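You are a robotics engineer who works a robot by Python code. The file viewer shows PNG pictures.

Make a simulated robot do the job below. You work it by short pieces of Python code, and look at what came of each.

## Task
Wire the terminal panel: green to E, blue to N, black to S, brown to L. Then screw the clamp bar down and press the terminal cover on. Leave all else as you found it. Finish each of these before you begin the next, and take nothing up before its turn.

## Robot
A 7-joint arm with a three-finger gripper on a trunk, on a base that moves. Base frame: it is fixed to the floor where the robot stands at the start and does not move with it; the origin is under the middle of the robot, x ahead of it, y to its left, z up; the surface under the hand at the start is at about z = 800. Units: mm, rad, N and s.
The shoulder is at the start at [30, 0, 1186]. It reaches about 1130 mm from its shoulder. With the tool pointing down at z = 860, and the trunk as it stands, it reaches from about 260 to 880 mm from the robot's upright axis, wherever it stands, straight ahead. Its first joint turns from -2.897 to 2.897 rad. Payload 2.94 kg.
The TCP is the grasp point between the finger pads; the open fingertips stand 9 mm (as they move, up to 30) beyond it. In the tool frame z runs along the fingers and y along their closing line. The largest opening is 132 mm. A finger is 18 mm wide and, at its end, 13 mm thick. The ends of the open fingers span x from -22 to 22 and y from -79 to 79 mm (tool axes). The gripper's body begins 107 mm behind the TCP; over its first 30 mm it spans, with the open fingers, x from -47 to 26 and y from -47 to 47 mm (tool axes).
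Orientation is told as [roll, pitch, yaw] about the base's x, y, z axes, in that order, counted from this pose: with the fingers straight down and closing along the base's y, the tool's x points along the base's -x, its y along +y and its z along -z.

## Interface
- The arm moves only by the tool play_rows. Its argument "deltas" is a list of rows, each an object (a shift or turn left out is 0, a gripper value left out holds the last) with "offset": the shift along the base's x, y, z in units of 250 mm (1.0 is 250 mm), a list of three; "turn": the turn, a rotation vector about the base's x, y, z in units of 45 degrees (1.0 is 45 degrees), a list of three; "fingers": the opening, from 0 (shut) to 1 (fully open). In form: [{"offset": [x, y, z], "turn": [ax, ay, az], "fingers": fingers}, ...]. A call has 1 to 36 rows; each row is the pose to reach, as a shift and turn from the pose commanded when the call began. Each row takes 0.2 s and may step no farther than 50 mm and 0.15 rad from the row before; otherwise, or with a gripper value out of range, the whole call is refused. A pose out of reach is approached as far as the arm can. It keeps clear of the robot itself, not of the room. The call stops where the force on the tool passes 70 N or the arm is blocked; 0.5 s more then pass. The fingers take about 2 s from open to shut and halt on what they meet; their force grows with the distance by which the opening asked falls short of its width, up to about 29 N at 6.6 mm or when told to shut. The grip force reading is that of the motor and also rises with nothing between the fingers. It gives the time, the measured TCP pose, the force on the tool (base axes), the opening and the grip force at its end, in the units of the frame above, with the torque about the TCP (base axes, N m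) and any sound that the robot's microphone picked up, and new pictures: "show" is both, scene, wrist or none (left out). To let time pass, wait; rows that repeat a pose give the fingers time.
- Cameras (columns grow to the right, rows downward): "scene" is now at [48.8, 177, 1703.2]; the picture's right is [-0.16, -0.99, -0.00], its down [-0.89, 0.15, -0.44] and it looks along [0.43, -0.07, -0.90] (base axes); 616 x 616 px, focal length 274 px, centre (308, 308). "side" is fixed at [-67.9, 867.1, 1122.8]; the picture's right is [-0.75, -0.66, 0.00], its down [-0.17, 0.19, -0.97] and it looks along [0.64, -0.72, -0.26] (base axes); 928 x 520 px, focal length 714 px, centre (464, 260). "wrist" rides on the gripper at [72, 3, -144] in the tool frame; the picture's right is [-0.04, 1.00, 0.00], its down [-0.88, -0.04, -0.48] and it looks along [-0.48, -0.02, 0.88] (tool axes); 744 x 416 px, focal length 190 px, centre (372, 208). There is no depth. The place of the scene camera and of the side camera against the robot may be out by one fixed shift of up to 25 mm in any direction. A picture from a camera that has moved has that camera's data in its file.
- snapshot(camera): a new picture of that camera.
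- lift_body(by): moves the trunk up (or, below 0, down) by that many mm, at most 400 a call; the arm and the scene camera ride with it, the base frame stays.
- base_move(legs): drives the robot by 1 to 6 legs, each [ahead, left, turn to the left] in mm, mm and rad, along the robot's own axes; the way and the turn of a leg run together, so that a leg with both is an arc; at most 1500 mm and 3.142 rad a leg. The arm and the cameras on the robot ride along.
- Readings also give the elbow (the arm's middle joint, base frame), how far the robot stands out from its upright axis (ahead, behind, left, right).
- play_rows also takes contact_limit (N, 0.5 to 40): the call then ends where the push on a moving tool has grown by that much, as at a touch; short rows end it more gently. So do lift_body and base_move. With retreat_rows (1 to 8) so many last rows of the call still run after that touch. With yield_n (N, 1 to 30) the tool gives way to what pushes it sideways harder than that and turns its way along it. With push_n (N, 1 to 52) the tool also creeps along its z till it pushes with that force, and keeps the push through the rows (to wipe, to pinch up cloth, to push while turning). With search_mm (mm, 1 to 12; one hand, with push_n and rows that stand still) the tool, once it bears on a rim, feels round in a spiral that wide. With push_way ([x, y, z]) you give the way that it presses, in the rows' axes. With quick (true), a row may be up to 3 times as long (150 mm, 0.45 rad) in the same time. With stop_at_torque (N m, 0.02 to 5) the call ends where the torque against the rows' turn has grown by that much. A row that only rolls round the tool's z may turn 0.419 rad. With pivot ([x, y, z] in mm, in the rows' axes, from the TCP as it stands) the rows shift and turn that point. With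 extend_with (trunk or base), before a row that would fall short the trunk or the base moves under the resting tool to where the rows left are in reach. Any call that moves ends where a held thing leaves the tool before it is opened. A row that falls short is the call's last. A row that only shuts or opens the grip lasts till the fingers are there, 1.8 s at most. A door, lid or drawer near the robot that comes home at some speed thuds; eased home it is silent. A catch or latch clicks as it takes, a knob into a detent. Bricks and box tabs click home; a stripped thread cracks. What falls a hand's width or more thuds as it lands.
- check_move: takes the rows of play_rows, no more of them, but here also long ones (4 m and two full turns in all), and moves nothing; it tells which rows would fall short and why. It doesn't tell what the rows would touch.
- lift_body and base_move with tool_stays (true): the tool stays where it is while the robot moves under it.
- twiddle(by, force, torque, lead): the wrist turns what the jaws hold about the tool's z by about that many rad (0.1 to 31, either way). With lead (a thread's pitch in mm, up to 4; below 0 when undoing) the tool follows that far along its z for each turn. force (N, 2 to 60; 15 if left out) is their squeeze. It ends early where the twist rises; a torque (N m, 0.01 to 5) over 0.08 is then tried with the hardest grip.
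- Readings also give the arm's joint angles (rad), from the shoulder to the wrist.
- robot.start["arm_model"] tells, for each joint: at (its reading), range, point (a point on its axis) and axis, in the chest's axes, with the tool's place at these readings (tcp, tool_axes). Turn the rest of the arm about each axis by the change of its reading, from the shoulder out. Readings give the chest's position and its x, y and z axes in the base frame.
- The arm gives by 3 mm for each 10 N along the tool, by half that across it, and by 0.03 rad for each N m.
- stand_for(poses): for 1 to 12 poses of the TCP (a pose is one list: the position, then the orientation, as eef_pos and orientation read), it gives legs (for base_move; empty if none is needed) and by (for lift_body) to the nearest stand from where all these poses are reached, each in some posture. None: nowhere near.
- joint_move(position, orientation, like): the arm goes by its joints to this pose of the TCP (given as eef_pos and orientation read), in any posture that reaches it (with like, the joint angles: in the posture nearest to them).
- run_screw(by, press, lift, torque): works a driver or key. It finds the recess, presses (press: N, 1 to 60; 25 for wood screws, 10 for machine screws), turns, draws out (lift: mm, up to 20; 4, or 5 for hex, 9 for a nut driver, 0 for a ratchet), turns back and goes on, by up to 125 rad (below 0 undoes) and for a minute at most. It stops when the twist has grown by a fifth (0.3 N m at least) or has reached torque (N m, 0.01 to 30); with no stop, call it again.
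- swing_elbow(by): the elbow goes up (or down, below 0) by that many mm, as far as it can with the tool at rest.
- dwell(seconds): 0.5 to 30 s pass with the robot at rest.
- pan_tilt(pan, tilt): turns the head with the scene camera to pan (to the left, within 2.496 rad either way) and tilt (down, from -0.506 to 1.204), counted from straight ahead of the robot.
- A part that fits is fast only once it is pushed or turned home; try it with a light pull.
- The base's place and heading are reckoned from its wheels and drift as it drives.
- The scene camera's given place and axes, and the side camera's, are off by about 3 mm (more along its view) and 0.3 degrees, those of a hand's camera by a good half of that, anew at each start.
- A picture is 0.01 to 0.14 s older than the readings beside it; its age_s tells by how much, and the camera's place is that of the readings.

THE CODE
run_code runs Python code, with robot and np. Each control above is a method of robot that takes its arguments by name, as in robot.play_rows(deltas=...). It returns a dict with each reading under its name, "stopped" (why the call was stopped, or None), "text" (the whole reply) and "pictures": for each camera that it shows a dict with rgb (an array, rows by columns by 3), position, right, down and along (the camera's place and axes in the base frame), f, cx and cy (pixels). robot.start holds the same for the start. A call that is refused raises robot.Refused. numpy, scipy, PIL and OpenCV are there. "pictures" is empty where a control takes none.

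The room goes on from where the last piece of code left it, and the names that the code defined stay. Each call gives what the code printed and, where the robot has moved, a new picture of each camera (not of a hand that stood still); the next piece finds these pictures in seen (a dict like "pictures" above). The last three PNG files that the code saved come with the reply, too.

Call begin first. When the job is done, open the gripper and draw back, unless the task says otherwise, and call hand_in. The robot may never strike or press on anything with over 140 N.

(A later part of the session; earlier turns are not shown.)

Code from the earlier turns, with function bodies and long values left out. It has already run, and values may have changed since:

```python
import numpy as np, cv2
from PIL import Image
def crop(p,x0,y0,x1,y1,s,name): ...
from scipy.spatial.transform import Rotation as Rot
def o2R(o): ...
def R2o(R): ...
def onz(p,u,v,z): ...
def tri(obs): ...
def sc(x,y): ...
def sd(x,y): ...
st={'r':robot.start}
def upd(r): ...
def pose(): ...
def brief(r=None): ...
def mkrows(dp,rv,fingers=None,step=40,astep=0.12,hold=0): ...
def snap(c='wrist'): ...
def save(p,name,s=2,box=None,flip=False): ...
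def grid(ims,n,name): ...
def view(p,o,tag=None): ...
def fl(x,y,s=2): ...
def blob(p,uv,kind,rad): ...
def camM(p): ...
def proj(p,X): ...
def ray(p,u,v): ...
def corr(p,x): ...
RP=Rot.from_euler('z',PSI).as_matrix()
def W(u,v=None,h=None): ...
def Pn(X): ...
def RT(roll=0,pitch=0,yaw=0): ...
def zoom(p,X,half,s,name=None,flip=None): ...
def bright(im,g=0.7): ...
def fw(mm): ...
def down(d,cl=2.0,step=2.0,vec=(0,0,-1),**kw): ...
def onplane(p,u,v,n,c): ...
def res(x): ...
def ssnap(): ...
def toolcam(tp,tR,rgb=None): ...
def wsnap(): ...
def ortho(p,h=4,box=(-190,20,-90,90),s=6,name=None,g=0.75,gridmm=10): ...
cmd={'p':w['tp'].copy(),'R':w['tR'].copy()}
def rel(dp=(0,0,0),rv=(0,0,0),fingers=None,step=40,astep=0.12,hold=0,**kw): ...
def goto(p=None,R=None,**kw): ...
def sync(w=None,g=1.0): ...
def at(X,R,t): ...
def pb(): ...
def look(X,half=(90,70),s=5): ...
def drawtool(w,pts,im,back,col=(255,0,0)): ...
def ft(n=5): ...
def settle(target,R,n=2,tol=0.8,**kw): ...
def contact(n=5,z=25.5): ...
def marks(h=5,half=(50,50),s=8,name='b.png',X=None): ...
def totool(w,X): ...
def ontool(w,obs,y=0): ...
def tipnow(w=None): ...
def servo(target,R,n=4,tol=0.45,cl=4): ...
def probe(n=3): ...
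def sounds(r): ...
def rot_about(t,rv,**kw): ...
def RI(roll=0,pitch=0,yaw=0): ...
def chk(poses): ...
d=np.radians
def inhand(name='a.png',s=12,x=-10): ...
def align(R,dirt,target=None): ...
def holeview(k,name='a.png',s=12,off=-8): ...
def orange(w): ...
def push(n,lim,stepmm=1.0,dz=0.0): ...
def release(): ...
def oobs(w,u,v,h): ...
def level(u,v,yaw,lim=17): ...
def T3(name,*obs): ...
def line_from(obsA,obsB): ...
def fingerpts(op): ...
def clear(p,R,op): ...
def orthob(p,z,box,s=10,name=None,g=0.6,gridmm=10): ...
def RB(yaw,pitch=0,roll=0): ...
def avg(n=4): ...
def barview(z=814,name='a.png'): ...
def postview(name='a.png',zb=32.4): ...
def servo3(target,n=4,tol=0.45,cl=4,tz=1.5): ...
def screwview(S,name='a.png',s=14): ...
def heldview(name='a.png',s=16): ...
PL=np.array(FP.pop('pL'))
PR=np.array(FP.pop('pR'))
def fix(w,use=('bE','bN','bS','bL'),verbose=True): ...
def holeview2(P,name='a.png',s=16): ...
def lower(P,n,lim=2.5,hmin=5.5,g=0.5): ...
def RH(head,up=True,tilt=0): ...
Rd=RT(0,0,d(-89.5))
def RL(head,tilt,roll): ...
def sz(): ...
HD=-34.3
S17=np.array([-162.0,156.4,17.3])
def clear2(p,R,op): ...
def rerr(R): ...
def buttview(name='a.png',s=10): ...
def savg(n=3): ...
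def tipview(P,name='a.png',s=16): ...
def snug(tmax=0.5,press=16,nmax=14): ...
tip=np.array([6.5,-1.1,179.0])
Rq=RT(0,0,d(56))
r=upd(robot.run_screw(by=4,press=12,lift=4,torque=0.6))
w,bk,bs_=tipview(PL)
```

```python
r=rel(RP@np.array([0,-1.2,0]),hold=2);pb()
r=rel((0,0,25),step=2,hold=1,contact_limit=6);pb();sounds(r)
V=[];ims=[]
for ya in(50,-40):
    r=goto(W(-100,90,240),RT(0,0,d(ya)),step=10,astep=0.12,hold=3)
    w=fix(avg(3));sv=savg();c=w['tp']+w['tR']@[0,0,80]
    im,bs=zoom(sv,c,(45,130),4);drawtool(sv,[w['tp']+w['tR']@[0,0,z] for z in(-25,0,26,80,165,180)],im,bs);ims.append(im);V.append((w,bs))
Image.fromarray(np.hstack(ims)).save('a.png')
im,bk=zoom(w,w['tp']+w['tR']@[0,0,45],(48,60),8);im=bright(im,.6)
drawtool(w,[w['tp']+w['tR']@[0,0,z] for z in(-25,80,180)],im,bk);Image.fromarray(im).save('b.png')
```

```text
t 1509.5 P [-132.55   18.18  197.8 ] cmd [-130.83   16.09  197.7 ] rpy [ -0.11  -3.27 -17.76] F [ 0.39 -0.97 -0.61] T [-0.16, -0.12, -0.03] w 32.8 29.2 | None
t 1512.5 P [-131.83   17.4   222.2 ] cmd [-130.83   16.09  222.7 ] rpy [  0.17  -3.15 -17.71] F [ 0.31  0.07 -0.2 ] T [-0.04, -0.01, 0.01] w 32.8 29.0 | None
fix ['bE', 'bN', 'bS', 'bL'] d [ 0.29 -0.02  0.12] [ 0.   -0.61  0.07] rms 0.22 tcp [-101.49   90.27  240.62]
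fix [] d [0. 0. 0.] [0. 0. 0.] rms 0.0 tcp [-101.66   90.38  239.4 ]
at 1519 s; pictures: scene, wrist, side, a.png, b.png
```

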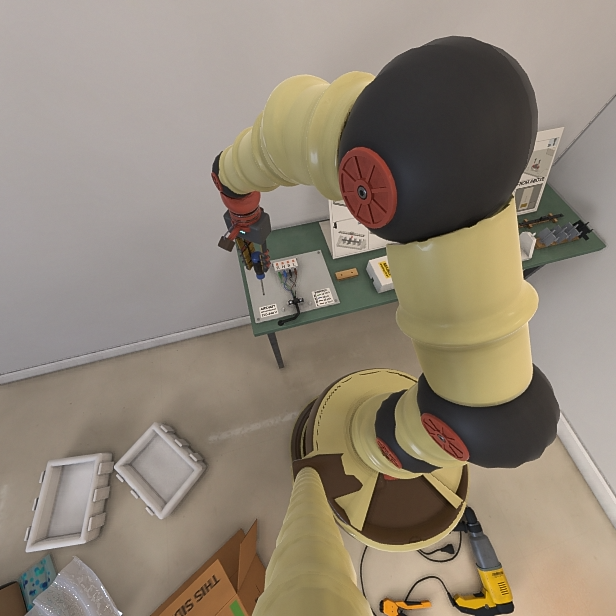

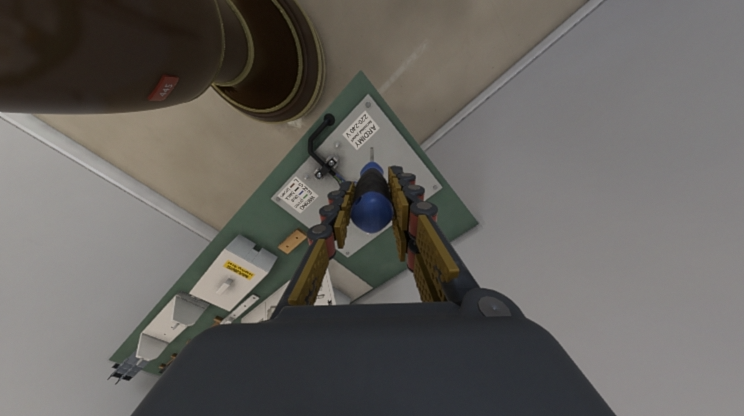

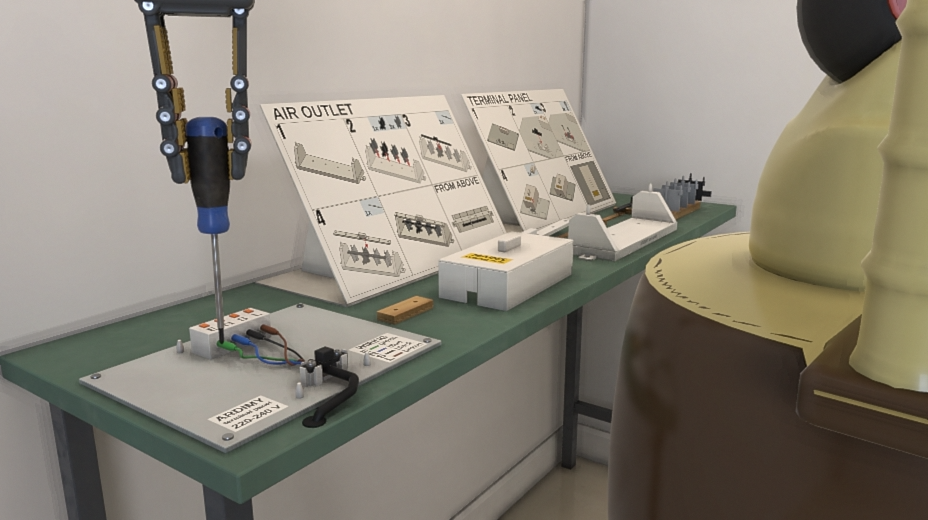

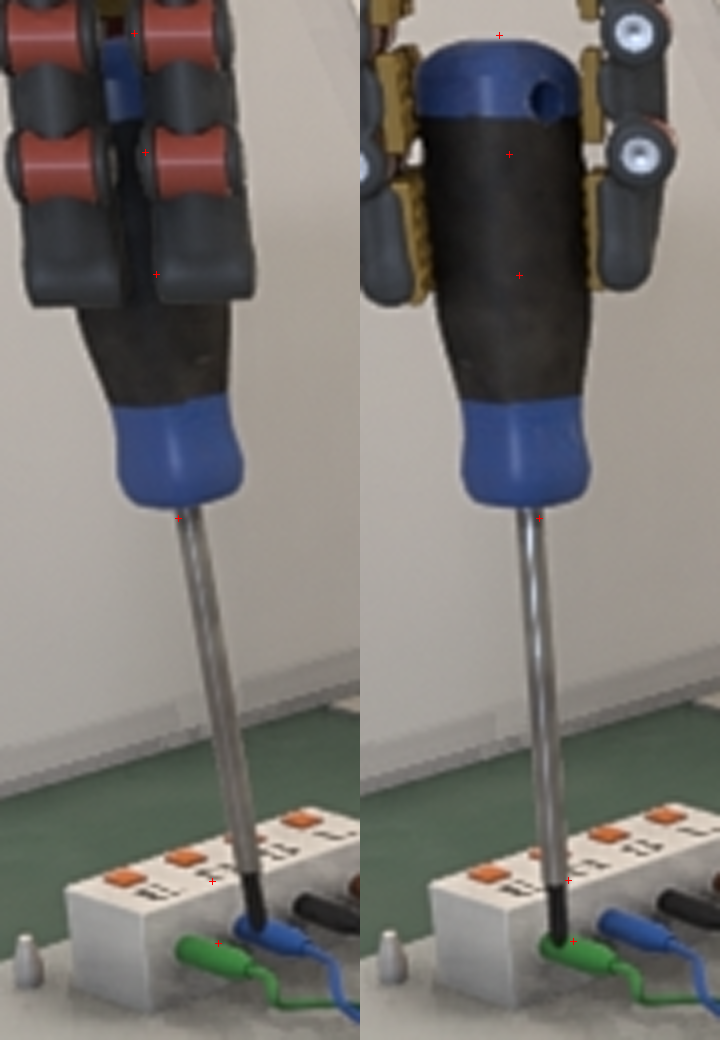

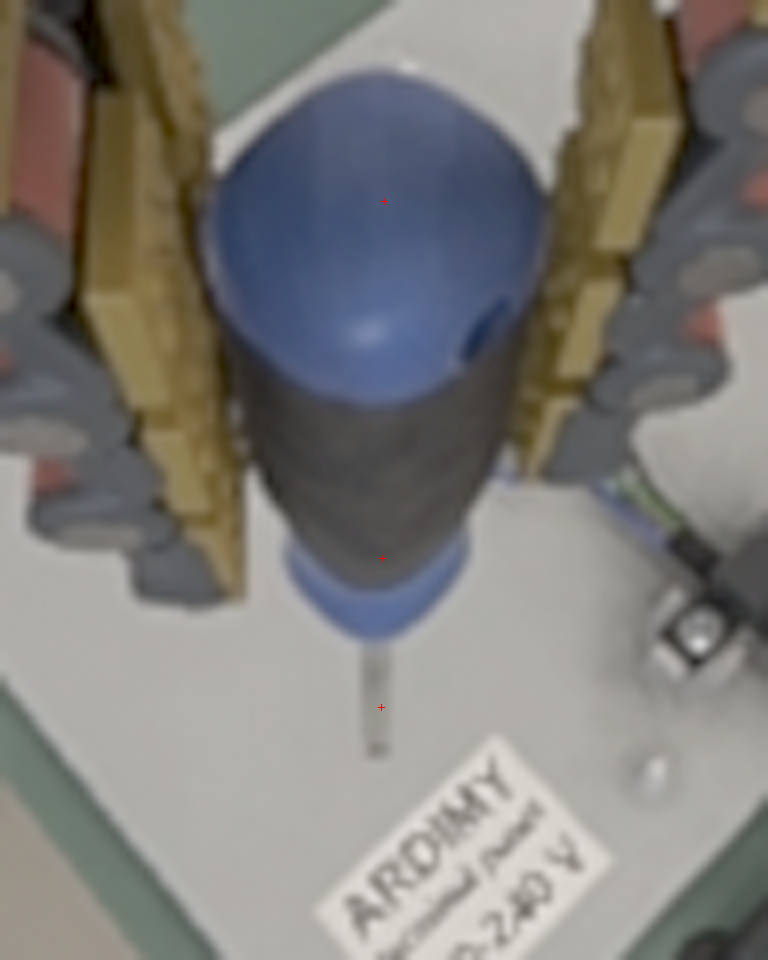

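```python
Rl2=RL(HD,-0.4,6);sec=np.array([-3.5,0.3,-9.5])
pl2=at(S17,Rl2,sec);print(Pn(pl2),Pn(pl2+Rl2@[10,1.2,178.5]),clear2(pl2,Rl2,31),clear2(pl2,Rl2,42))
goto(W(-155,152,260),RT(0,0,d(HD)),step=15)
r=goto(pl2+[0,0,230],Rl2,step=15,astep=0.08,hold=1);sounds(r);print(rerr(Rl2),st['r']['joint angles'])
r=goto(pl2+[0,0,60],Rl2,step=12,hold=1);sounds(r)
r=settle(pl2+[0,0,12],Rl2,step=4,contact_limit=3);brief();print(rerr(Rl2),Pn(pose()[0]))
sc=snap('scene');zoom(sc,W(-90,110,15),(50,50),9,'a.png')
```

```text
[-154.09  151.09   13.85] [-5.32 52.31  5.28] [np.float64(1.9), np.float64(-0.4), np.float64(-0.1)] [np.float64(1.4), np.float64(0.3), None]
[-0.92  0.24 -0.05] [-1.18, 0.192, 0.984, 1.602, -1.487, 1.607, 2.889]
t 1533.5 p [441.8, 602.2, 834.4] o [1.605, -1.467, -2.084] F [-1.2, -0.7, -1.3] T [0.05, 0.03, -0.01] w 32.8 gf 28.6 stop None
   | mean force: [-0.38, 0.05, -1.14]
   | joints allow a turn about the tool's z of: [0.0, -6.283]
[-0.92  0.29 -0.05] [-155.16  152.51   25.9 ]
at 1534 s; pictures: scene, wrist, side, a.png
```

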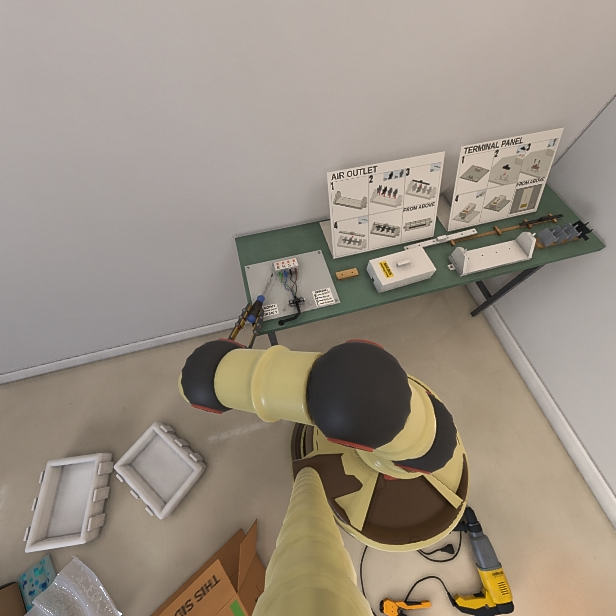

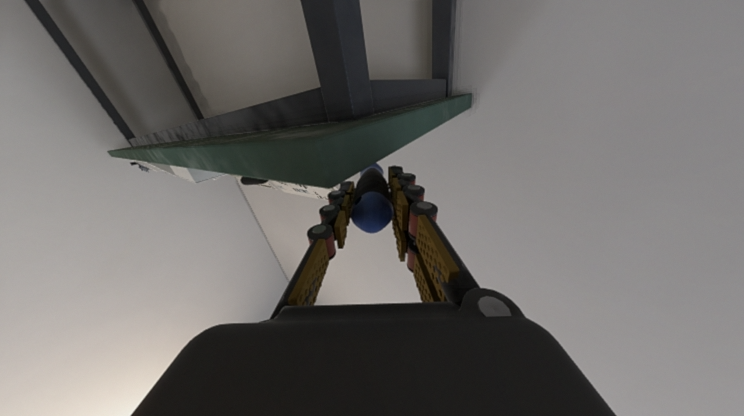

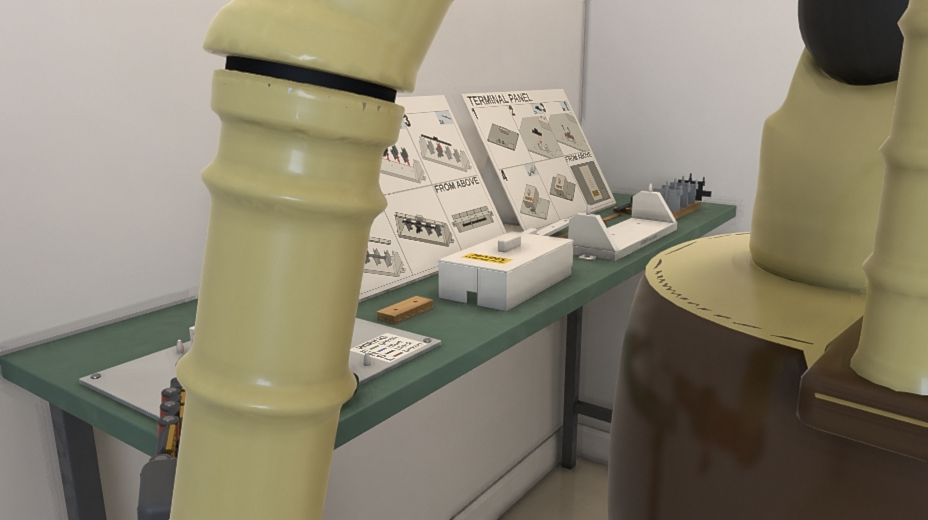

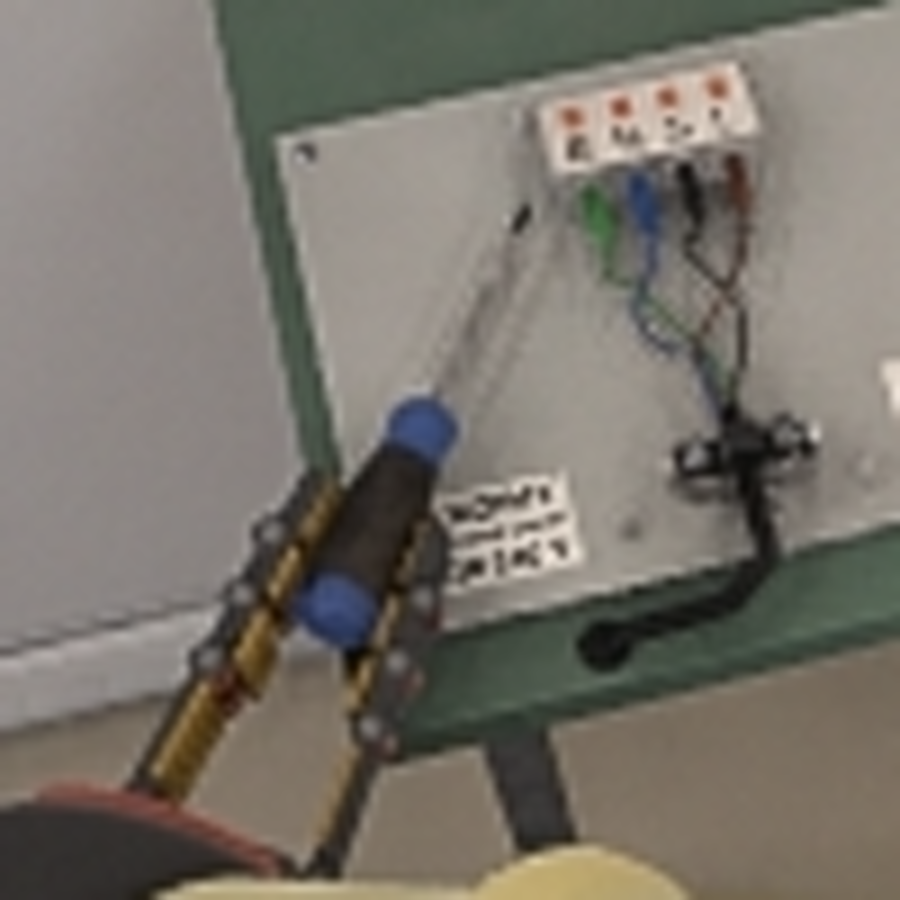

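```python
r=rel(RP@np.array([1.0,-1.3,-7]),step=1.5,contact_limit=2.5,hold=2);pb()
for i in range(9):
    r=rel((0,0,-1.0),hold=2);Fm=np.array(r['mean force'])@RP;sounds(r)
    print(Pn(pose()[0]),Fm,pose()[1].T@np.array(r['torque']))
    if Fm[2]>1.5: break
contact(2)
w,bk=buttview('a.png')
```

```text
t 1535.1 P [-154.17  151.4    20.1 ] cmd [-151.64  150.51   18.38] rpy [  91.97  -84.06 -125.32] F [-0.38 -0.5  -1.13] T [0.03, 0.05, -0.01] w 32.8 28.4 | None
[-154.54  151.64   18.9 ] [ 0.33  0.2  -1.12] [-0.    0.07  0.01]
[-155.2   151.11   17.2 ] [-0.1  -0.38 -0.92] [-0.02  0.08  0.04]
[-154.62  148.94   16.6 ] [ 0.03  0.17 -0.93] [ 0.01  0.06 -0.02]
[-153.87  149.36   15.9 ] [ 0.07 -0.06 -0.47] [0.03 0.02 0.01]
[-154.38  150.32   13.7 ] [ 0.08  0.17 -1.02] [-0.03  0.04  0.  ]
[-154.03  150.79   13.3 ] [ 0.5  -0.25  0.23] [0.   0.03 0.03]
[-154.12  150.9    13.3 ] [ 0.47 -0.77  2.88] [ 0.02 -0.04  0.01]
P [-154.12  150.9    13.3 ] Ftool [-3.03  0.23  0.64] Ttool [ -1.06 -10.94  11.37] contact x,y nan nan
S17 in tool [-4.02  0.68 -9.58]
at 1541 s; pictures: scene, wrist, side, a.png
```

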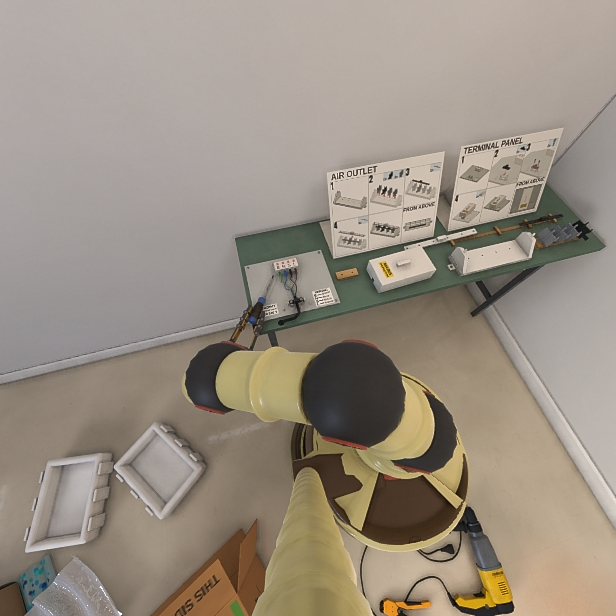

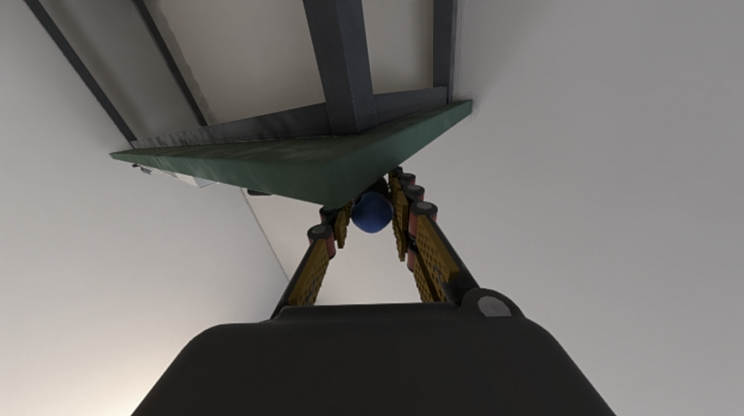

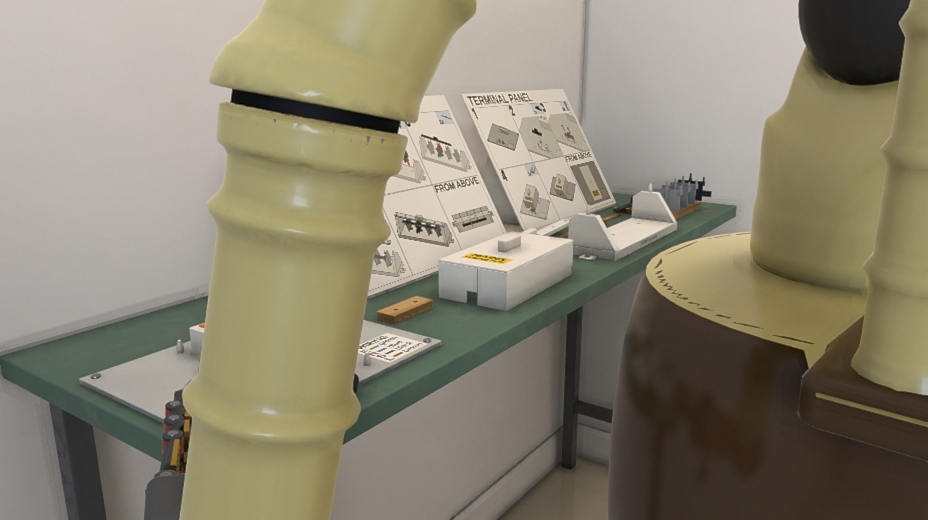

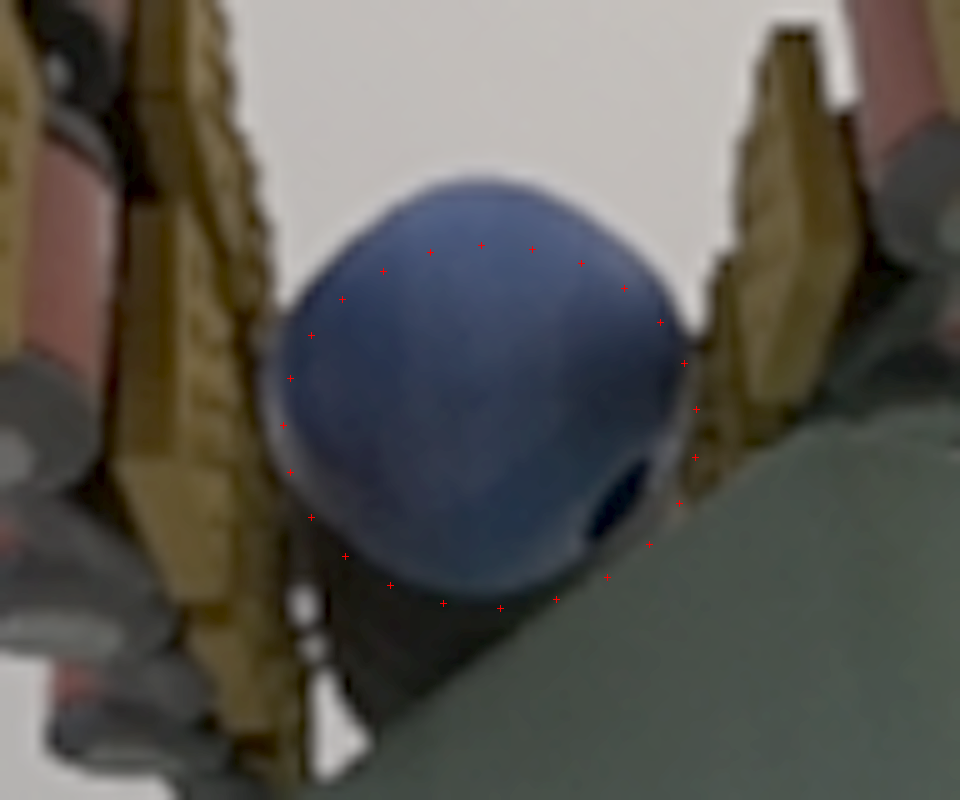

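```python
def bz():
    w=wsnap();return bright(zoom(w,w['tp']+w['tR']@[0,0,-5],(45,36),6)[0],.6)
r=rel((0,0,1.0),hold=2);pb();L=[bz()]
r=rel(fingers=fw(31.5),hold=2);pb()
r=rel(fingers=fw(36),hold=4);pb();sounds(r);L.append(bz())
r=rel(fingers=fw(43),hold=4);pb();sounds(r);L.append(bz())
upd(robot.dwell(seconds=3));L.append(bz())
grid(L,2,'a.png')
```

```text
t 1541.8 P [-154.12  150.9    13.4 ] cmd [-151.64  150.51   12.38] rpy [  92.6   -84.   -125.95] F [ 0.57 -0.36  0.5 ] T [0.0, 0.02, 0.0] w 32.8 29.0 | None
t 1542.9 P [-154.72  149.95   13.  ] cmd [-151.64  150.51   12.38] rpy [  92.08  -84.29 -125.43] F [-0.11 -0.12  0.28] T [-0.01, 0.05, 0.02] w 33.7 4.9 | None
t 1544.1 P [-155.01  150.08   13.1 ] cmd [-151.64  150.51   12.38] rpy [  96.44  -84.35 -129.84] F [ 0.13 -0.02  0.16] T [0.0, 0.02, 0.0] w 36.0 0.0 | None
t 1545.7 P [-154.89  151.18   13.2 ] cmd [-151.64  150.51   12.38] rpy [  96.32  -84.23 -129.73] F [-0.05  0.26  0.02] T [-0.04, 0.0, -0.05] w 43.1 0.0 | None
at 1549 s; pictures: scene, wrist, side, a.png
```

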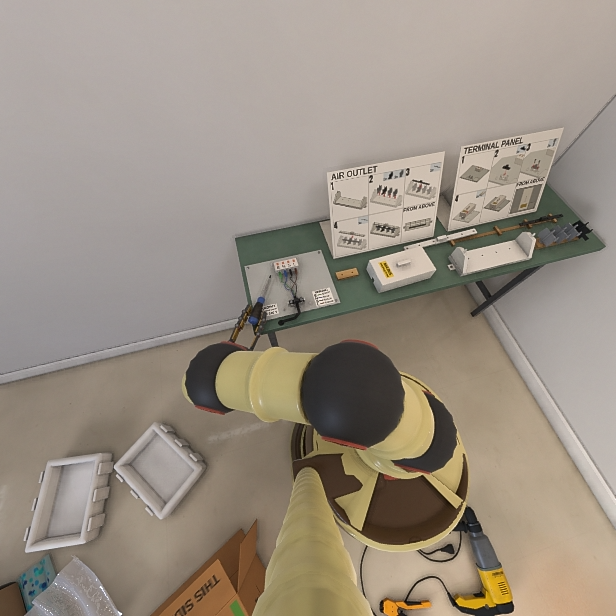

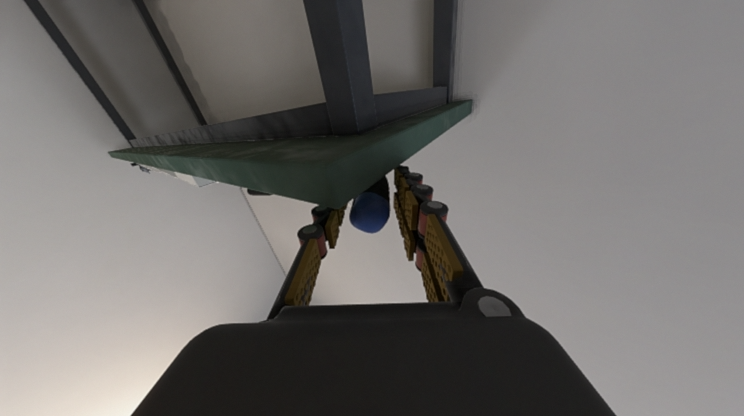

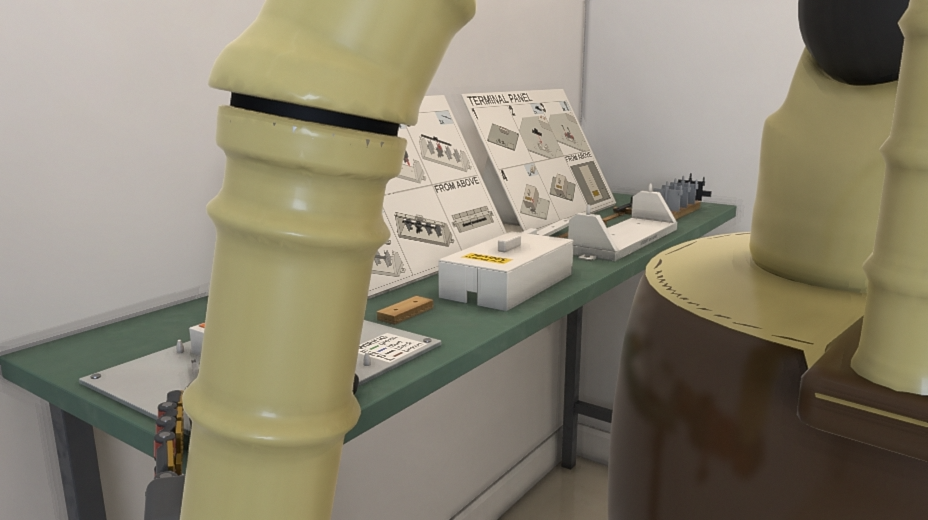

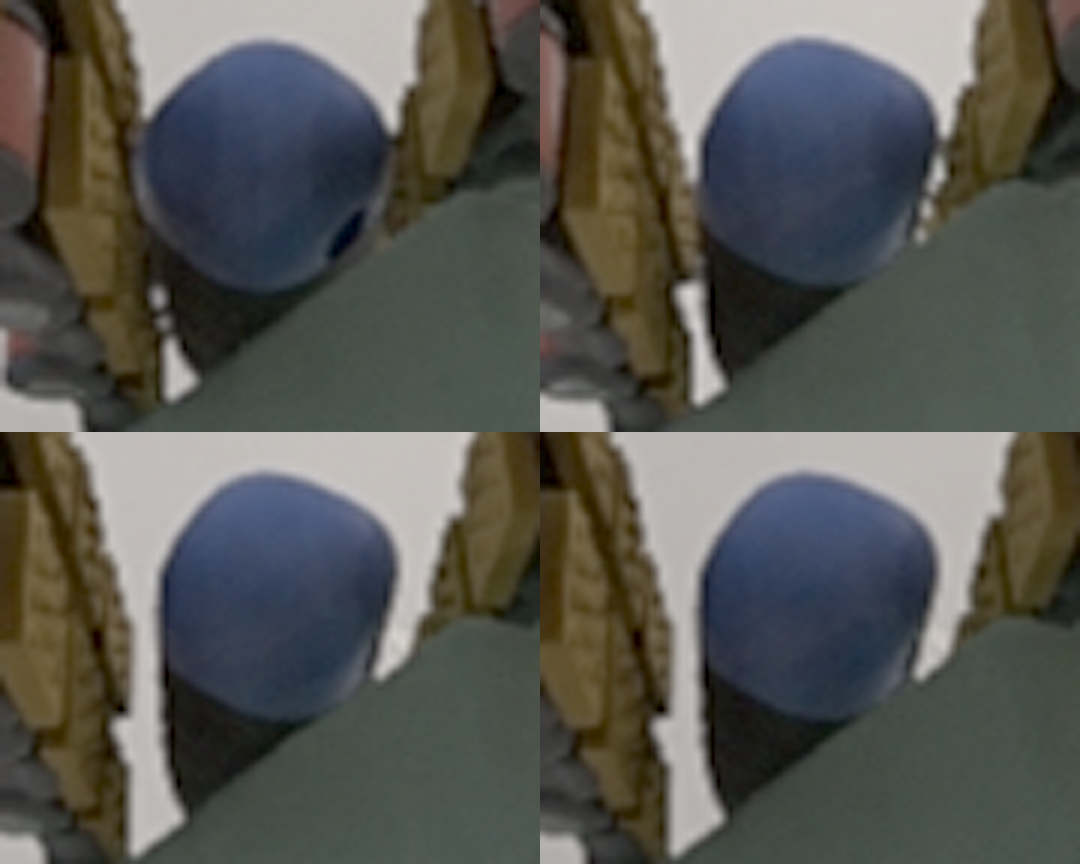

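```python
r=rel((0,0,2.5),fingers=fw(50),hold=3);pb()
r=rel(-cmd['R'][:,2]*75+[0,0,4],step=3,contact_limit=4);pb();sounds(r)
r=rel((0,0,170),step=15)
r=goto(W(-200,185,200),RT(0,0,d(HD)),step=15,astep=0.08);sounds(r)
goto(W(-75,150,100),RT(0,0,0),step=20,hold=3,fingers=fw(44));pb()
we3=fix(avg());ortho(we3,14,(-200,20,30,190),5,'a.png')
sv=ssnap();im,bsd=zoom(sv,W(-110,120,12),(60,65),8,'c.png')
```

```text
t 1549.6 P [-154.83  150.87   16.1 ] cmd [-151.64  150.51   14.88] rpy [  96.09  -84.29 -129.44] F [ 0.14 -0.09 -0.21] T [-0.01, -0.02, -0.01] w 50.2 0.1 | None
t 1555.3 P [-214.75  193.56   19.6 ] cmd [-213.6   192.78   18.36] rpy [  96.09  -84.29 -129.56] F [-0.31 -0.07 -0.4 ] T [0.06, -0.02, -0.03] w 50.2 0.1 | None
t 1565.5 P [-79.07 150.38 100.7 ] cmd [-75. 150. 100.] rpy [ 0.8  -0.06  0.17] F [ 0.21 -0.02 -0.24] T [-0.02, -0.01, 0.01] w 43.9 0.0 | None
fix ['bE', 'bN', 'bS', 'bL'] d [0.94 0.24 0.59] [-0.43 -0.82  0.9 ] rms 0.49 tcp [-78.13 150.61 101.29]
at 1566 s; pictures: scene, wrist, side, a.png, c.png
```

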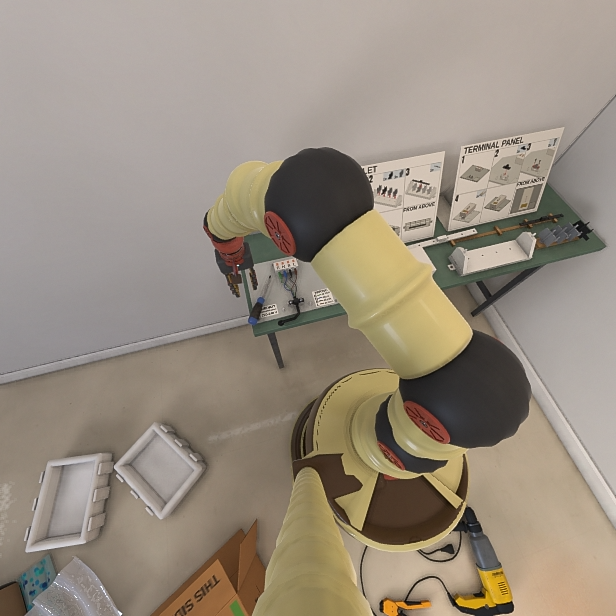

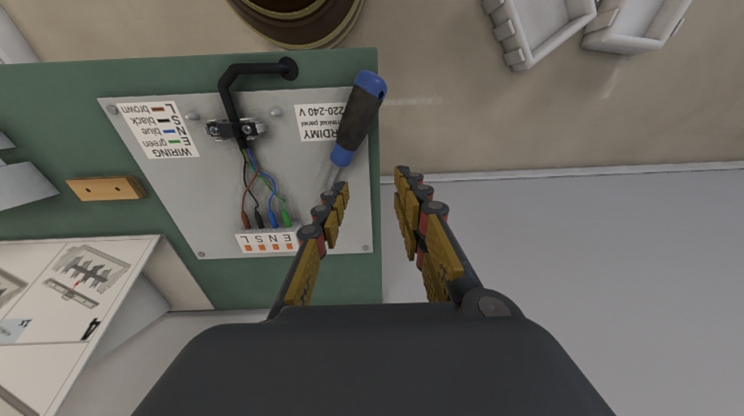

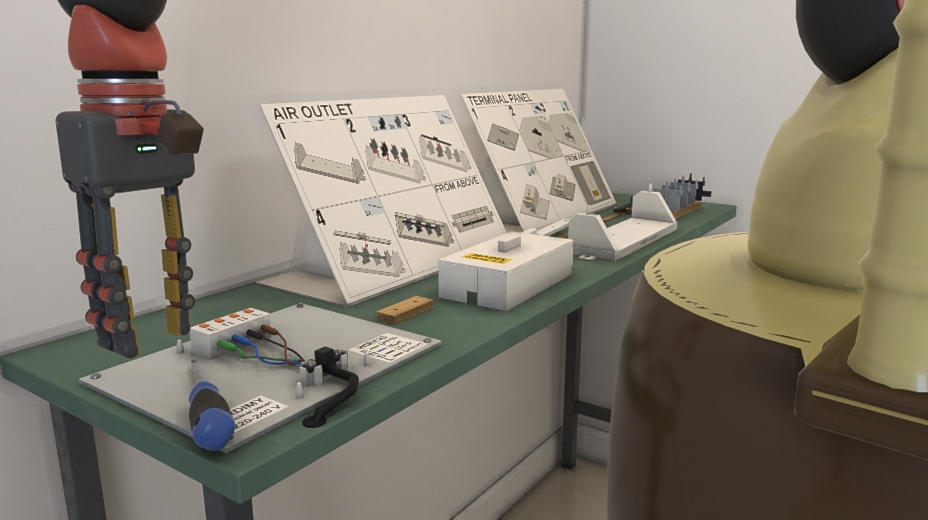

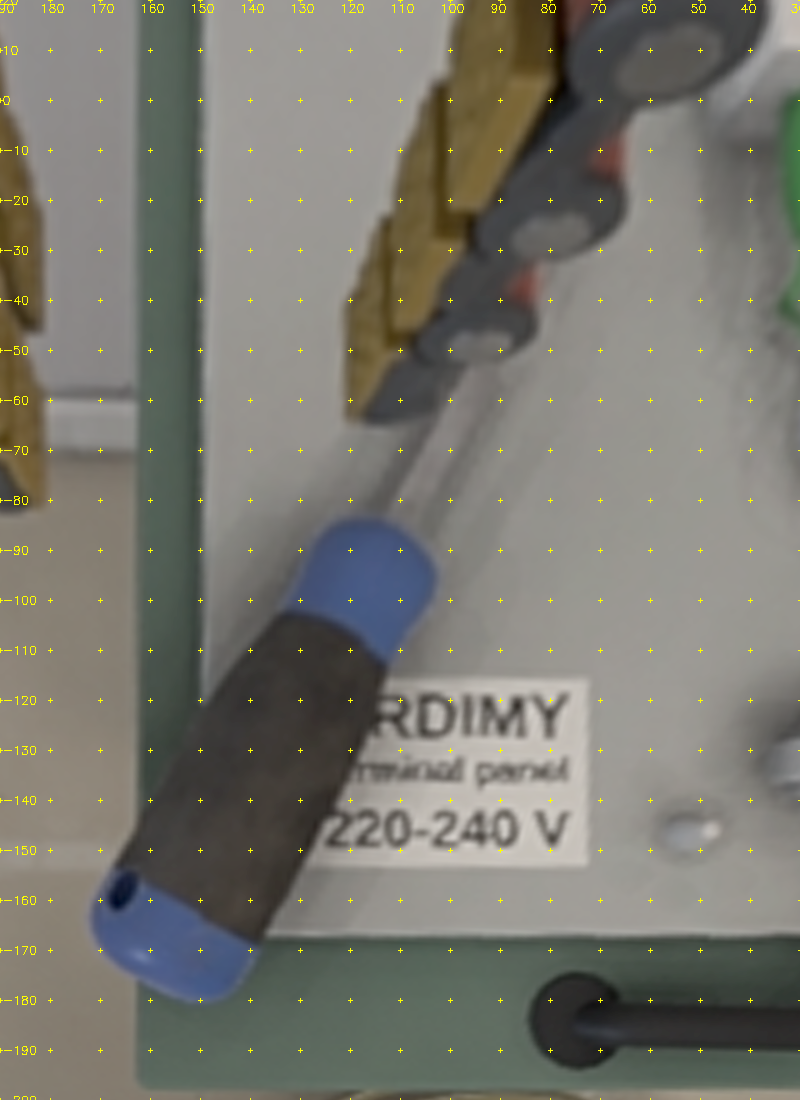

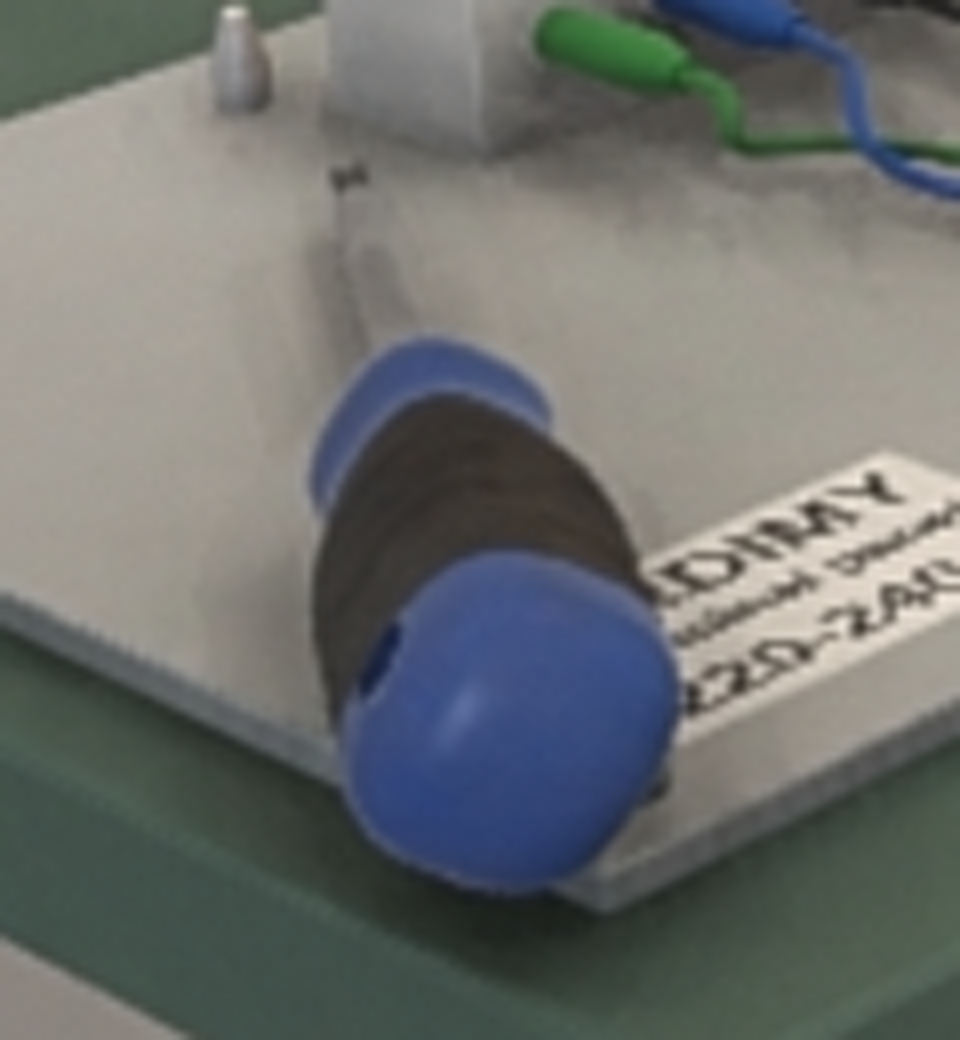

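```python
sync();Rt=RT(0,0,d(-29.4));pt=np.array([-139.2,140.5])
goto(W(*pt,90),Rt,step=10,fingers=fw(46))
r=settle(W(*pt,66),Rt,step=6,contact_limit=3);pb()
r=rel((0,0,-33),step=2,contact_limit=3,hold=2);pb()
sv=ssnap();im1,_=zoom(sv,W(-130,135,15),(50,45),7)
r=rel(fingers=0,hold=4);pb();sounds(r)
sv=ssnap();im2,_=zoom(sv,W(-130,135,15),(50,45),7)
Image.fromarray(np.hstack([im1,im2])).save('a.png')
hg=Pn(pose()[0])[2]
if r['grip_width']>28:
    r=rel((0,0,75),step=5,hold=1);pb();sounds(r)
    r=goto(W(115.7,33.3,110),Rd,step=15,astep=0.06);sounds(r)
    r=settle(W(116.5,33.3,45),Rd,step=6,contact_limit=3);pb()
    w=fix(avg());ortho(w,25,(60,170,-150,100),5,'b.png')
```

```text
t 1569.6 P [-139.51  140.54   66.7 ] cmd [-140.1   140.27   67.36] rpy [  0.     0.17 -29.28] F [-0.02  0.04  0.03] T [-0.01, 0.01, -0.04] w 46.2 0.0 | None
t 1573.6 P [-138.63  140.25   35.1 ] cmd [-140.1   140.27   34.36] rpy [  0.     0.17 -29.28] F [-0.19  0.43 -0.34] T [0.01, -0.02, 0.01] w 46.2 0.1 | None
t 1575.4 P [-139.11  140.5    35.3 ] cmd [-140.1   140.27   34.36] rpy [ -0.29   0.17 -29.51] F [-0.02  0.01  0.07] T [0.01, 0.04, 0.01] w 33.4 28.8 | None
t 1578.8 P [-137.99  141.59  108.9 ] cmd [-140.1   140.27  109.36] rpy [ -0.29   0.17 -29.39] F [-0.05  0.51 -0.8 ] T [-0.02, 0.02, 0.0] w 33.4 28.7 | None
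t 1588.0 P [118.56  33.54  43.3 ] cmd [114.64  32.05  45.4 ] rpy [ -0.23  -0.17 -89.67] F [ 0.33 -0.23 -1.23] T [0.03, 0.01, 0.02] w 33.4 28.7 | None
fix ['bE', 'bN', 'bS', 'bL'] d [-2.38 -0.02  0.54] [0.2  0.43 0.35] rms 0.95 tcp [116.18  33.52  43.84]
at 1588 s; pictures: scene, wrist, side, a.png, b.png
```

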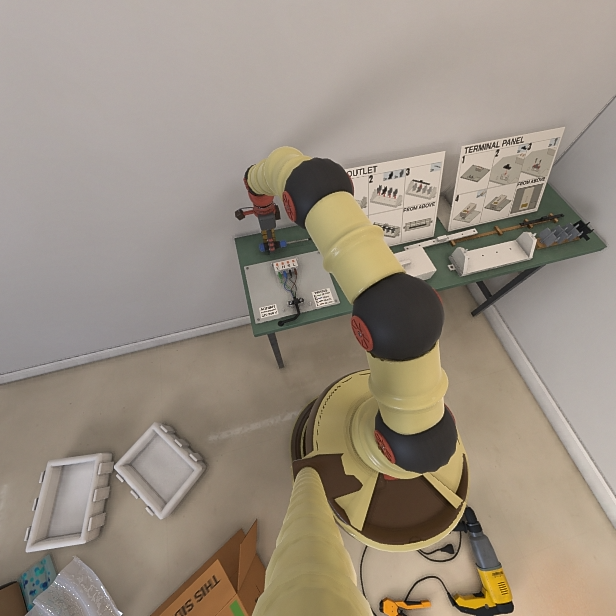

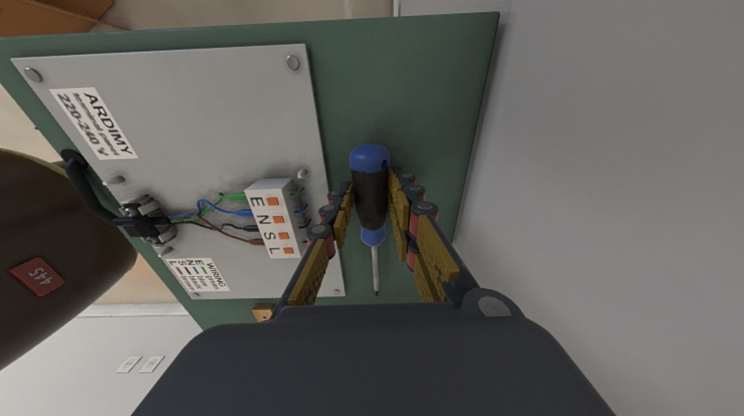

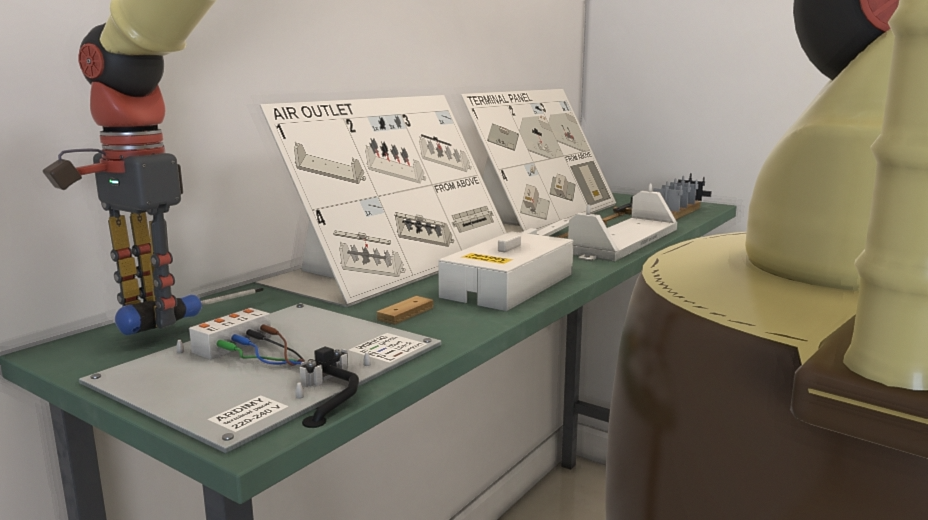

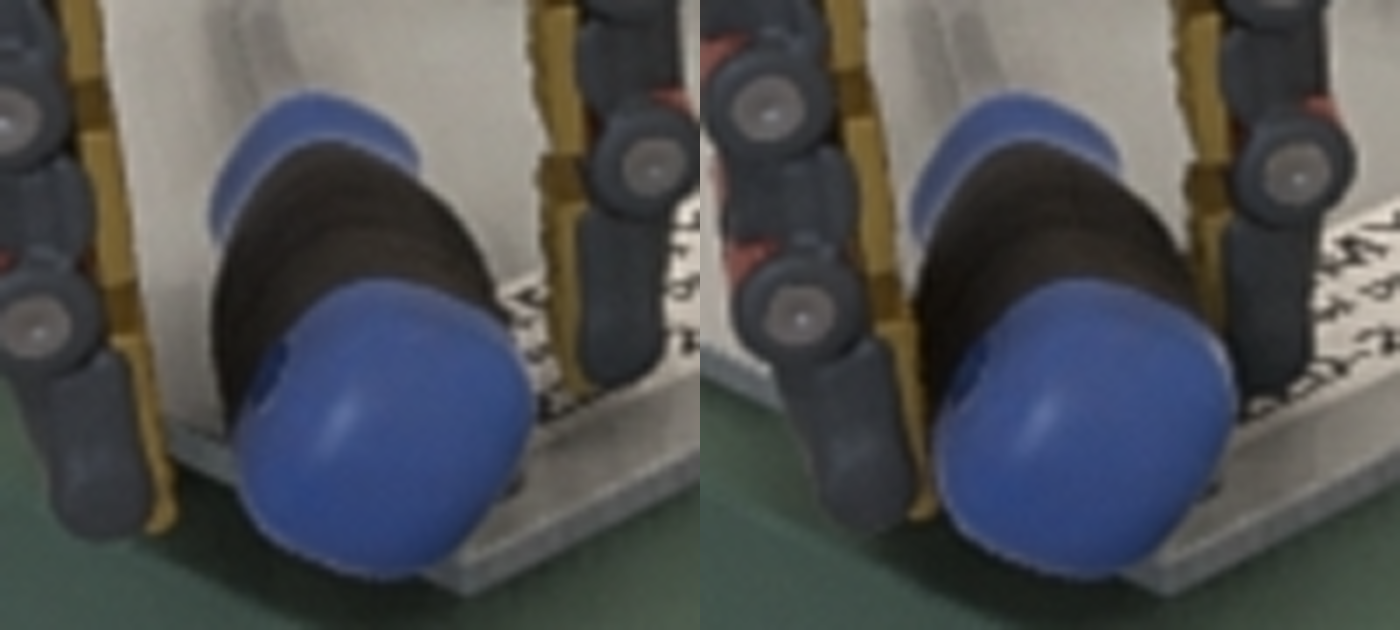

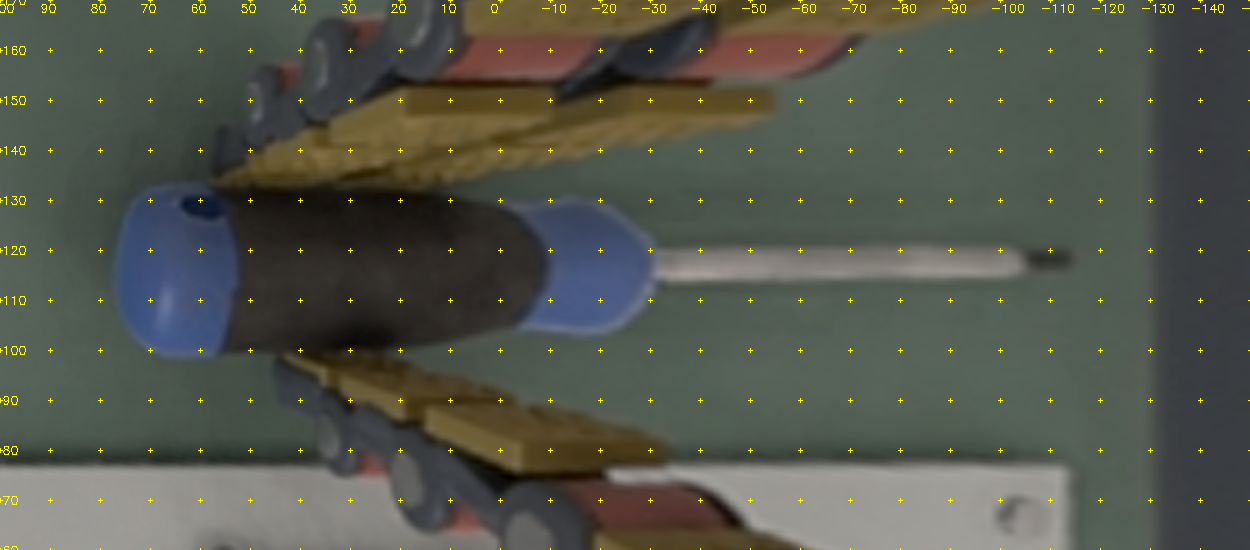

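```python
r=rel((0,0,-11),step=1.5,contact_limit=2.5,hold=1);pb()
for i in range(12):
    r=rel((0,0,-1.0),hold=2);Fm=np.array(r['mean force'])@RP;sounds(r)
    if Fm[2]>0.8: break
pb()
r=rel(fingers=fw(32),hold=2)
r=rel(fingers=fw(37),hold=3);sounds(r)
r=rel(fingers=fw(48),hold=4);sounds(r);pb()
r=rel((0,0,45),step=4,contact_limit=4,hold=1);sounds(r)
goto(W(135,-10,110),RT(),step=15,hold=3,fingers=fw(30));pb()
w=fix(avg());ortho(w,8,(50,200,-140,140),5,'c.png',g=.7)
goto(W(-60,-60,150),RT(),step=20)
goto([620,75,960],RB(0),step=20,hold=3);brief()
wc1=avg();orthob(wc1,857,(500,680,-70,220),5,'a.png',g=.9)
sv=ssnap();im,bsc=zoom(sv,[585,75,835],(85,55),8,'b.png')
```

```text
t 1590.2 P [117.52  32.24  31.4 ] cmd [114.64  32.05  34.4 ] rpy [ -0.34  -0.17 -89.67] F [ 0.26  0.58 -0.9 ] T [0.05, 0.01, 0.02] w 33.4 28.6 | None
t 1595.8 P [116.51  34.15  27.8 ] cmd [114.64  32.05  26.4 ] rpy [ -0.23  -0.11 -89.67] F [-0.45  1.48  3.11] T [0.08, 0.07, 0.02] w 33.4 28.9 | None
t 1600.0 P [116.53  34.35  27.8 ] cmd [114.64  32.05  26.4 ] rpy [ -0.46  -0.23 -89.67] F [-0.15 -0.17  0.07] T [0.01, 0.03, 0.0] w 48.1 0.1 | None
t 1606.4 P [139.83 -10.68 109.4 ] cmd [135. -10. 110.] rpy [-0.17  0.4   0.23] F [-0.04  0.03 -0.19] T [-0.03, -0.01, -0.03] w 30.4 0.1 | None
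fix ['bE', 'bN', 'bS', 'bL'] d [-2.08  1.17 -0.03] [ 0.49  0.43 -0.1 ] rms 0.94 tcp [137.75  -9.51 109.37]
t 1613.9 p [624.1, 75.6, 961.7] o [-0.004, 0.005, 0.0] F [0.2, -0.5, -0.2] T [-0.01, 0.0, 0.0] w 30.4 gf 0.1 stop None
   | mean force: [0.18, -0.17, -0.28]
   | joints allow a turn about the tool's z of: [3.316, -2.618]
at 1614 s; pictures: scene, wrist, side, c.png, a.png, b.png
```

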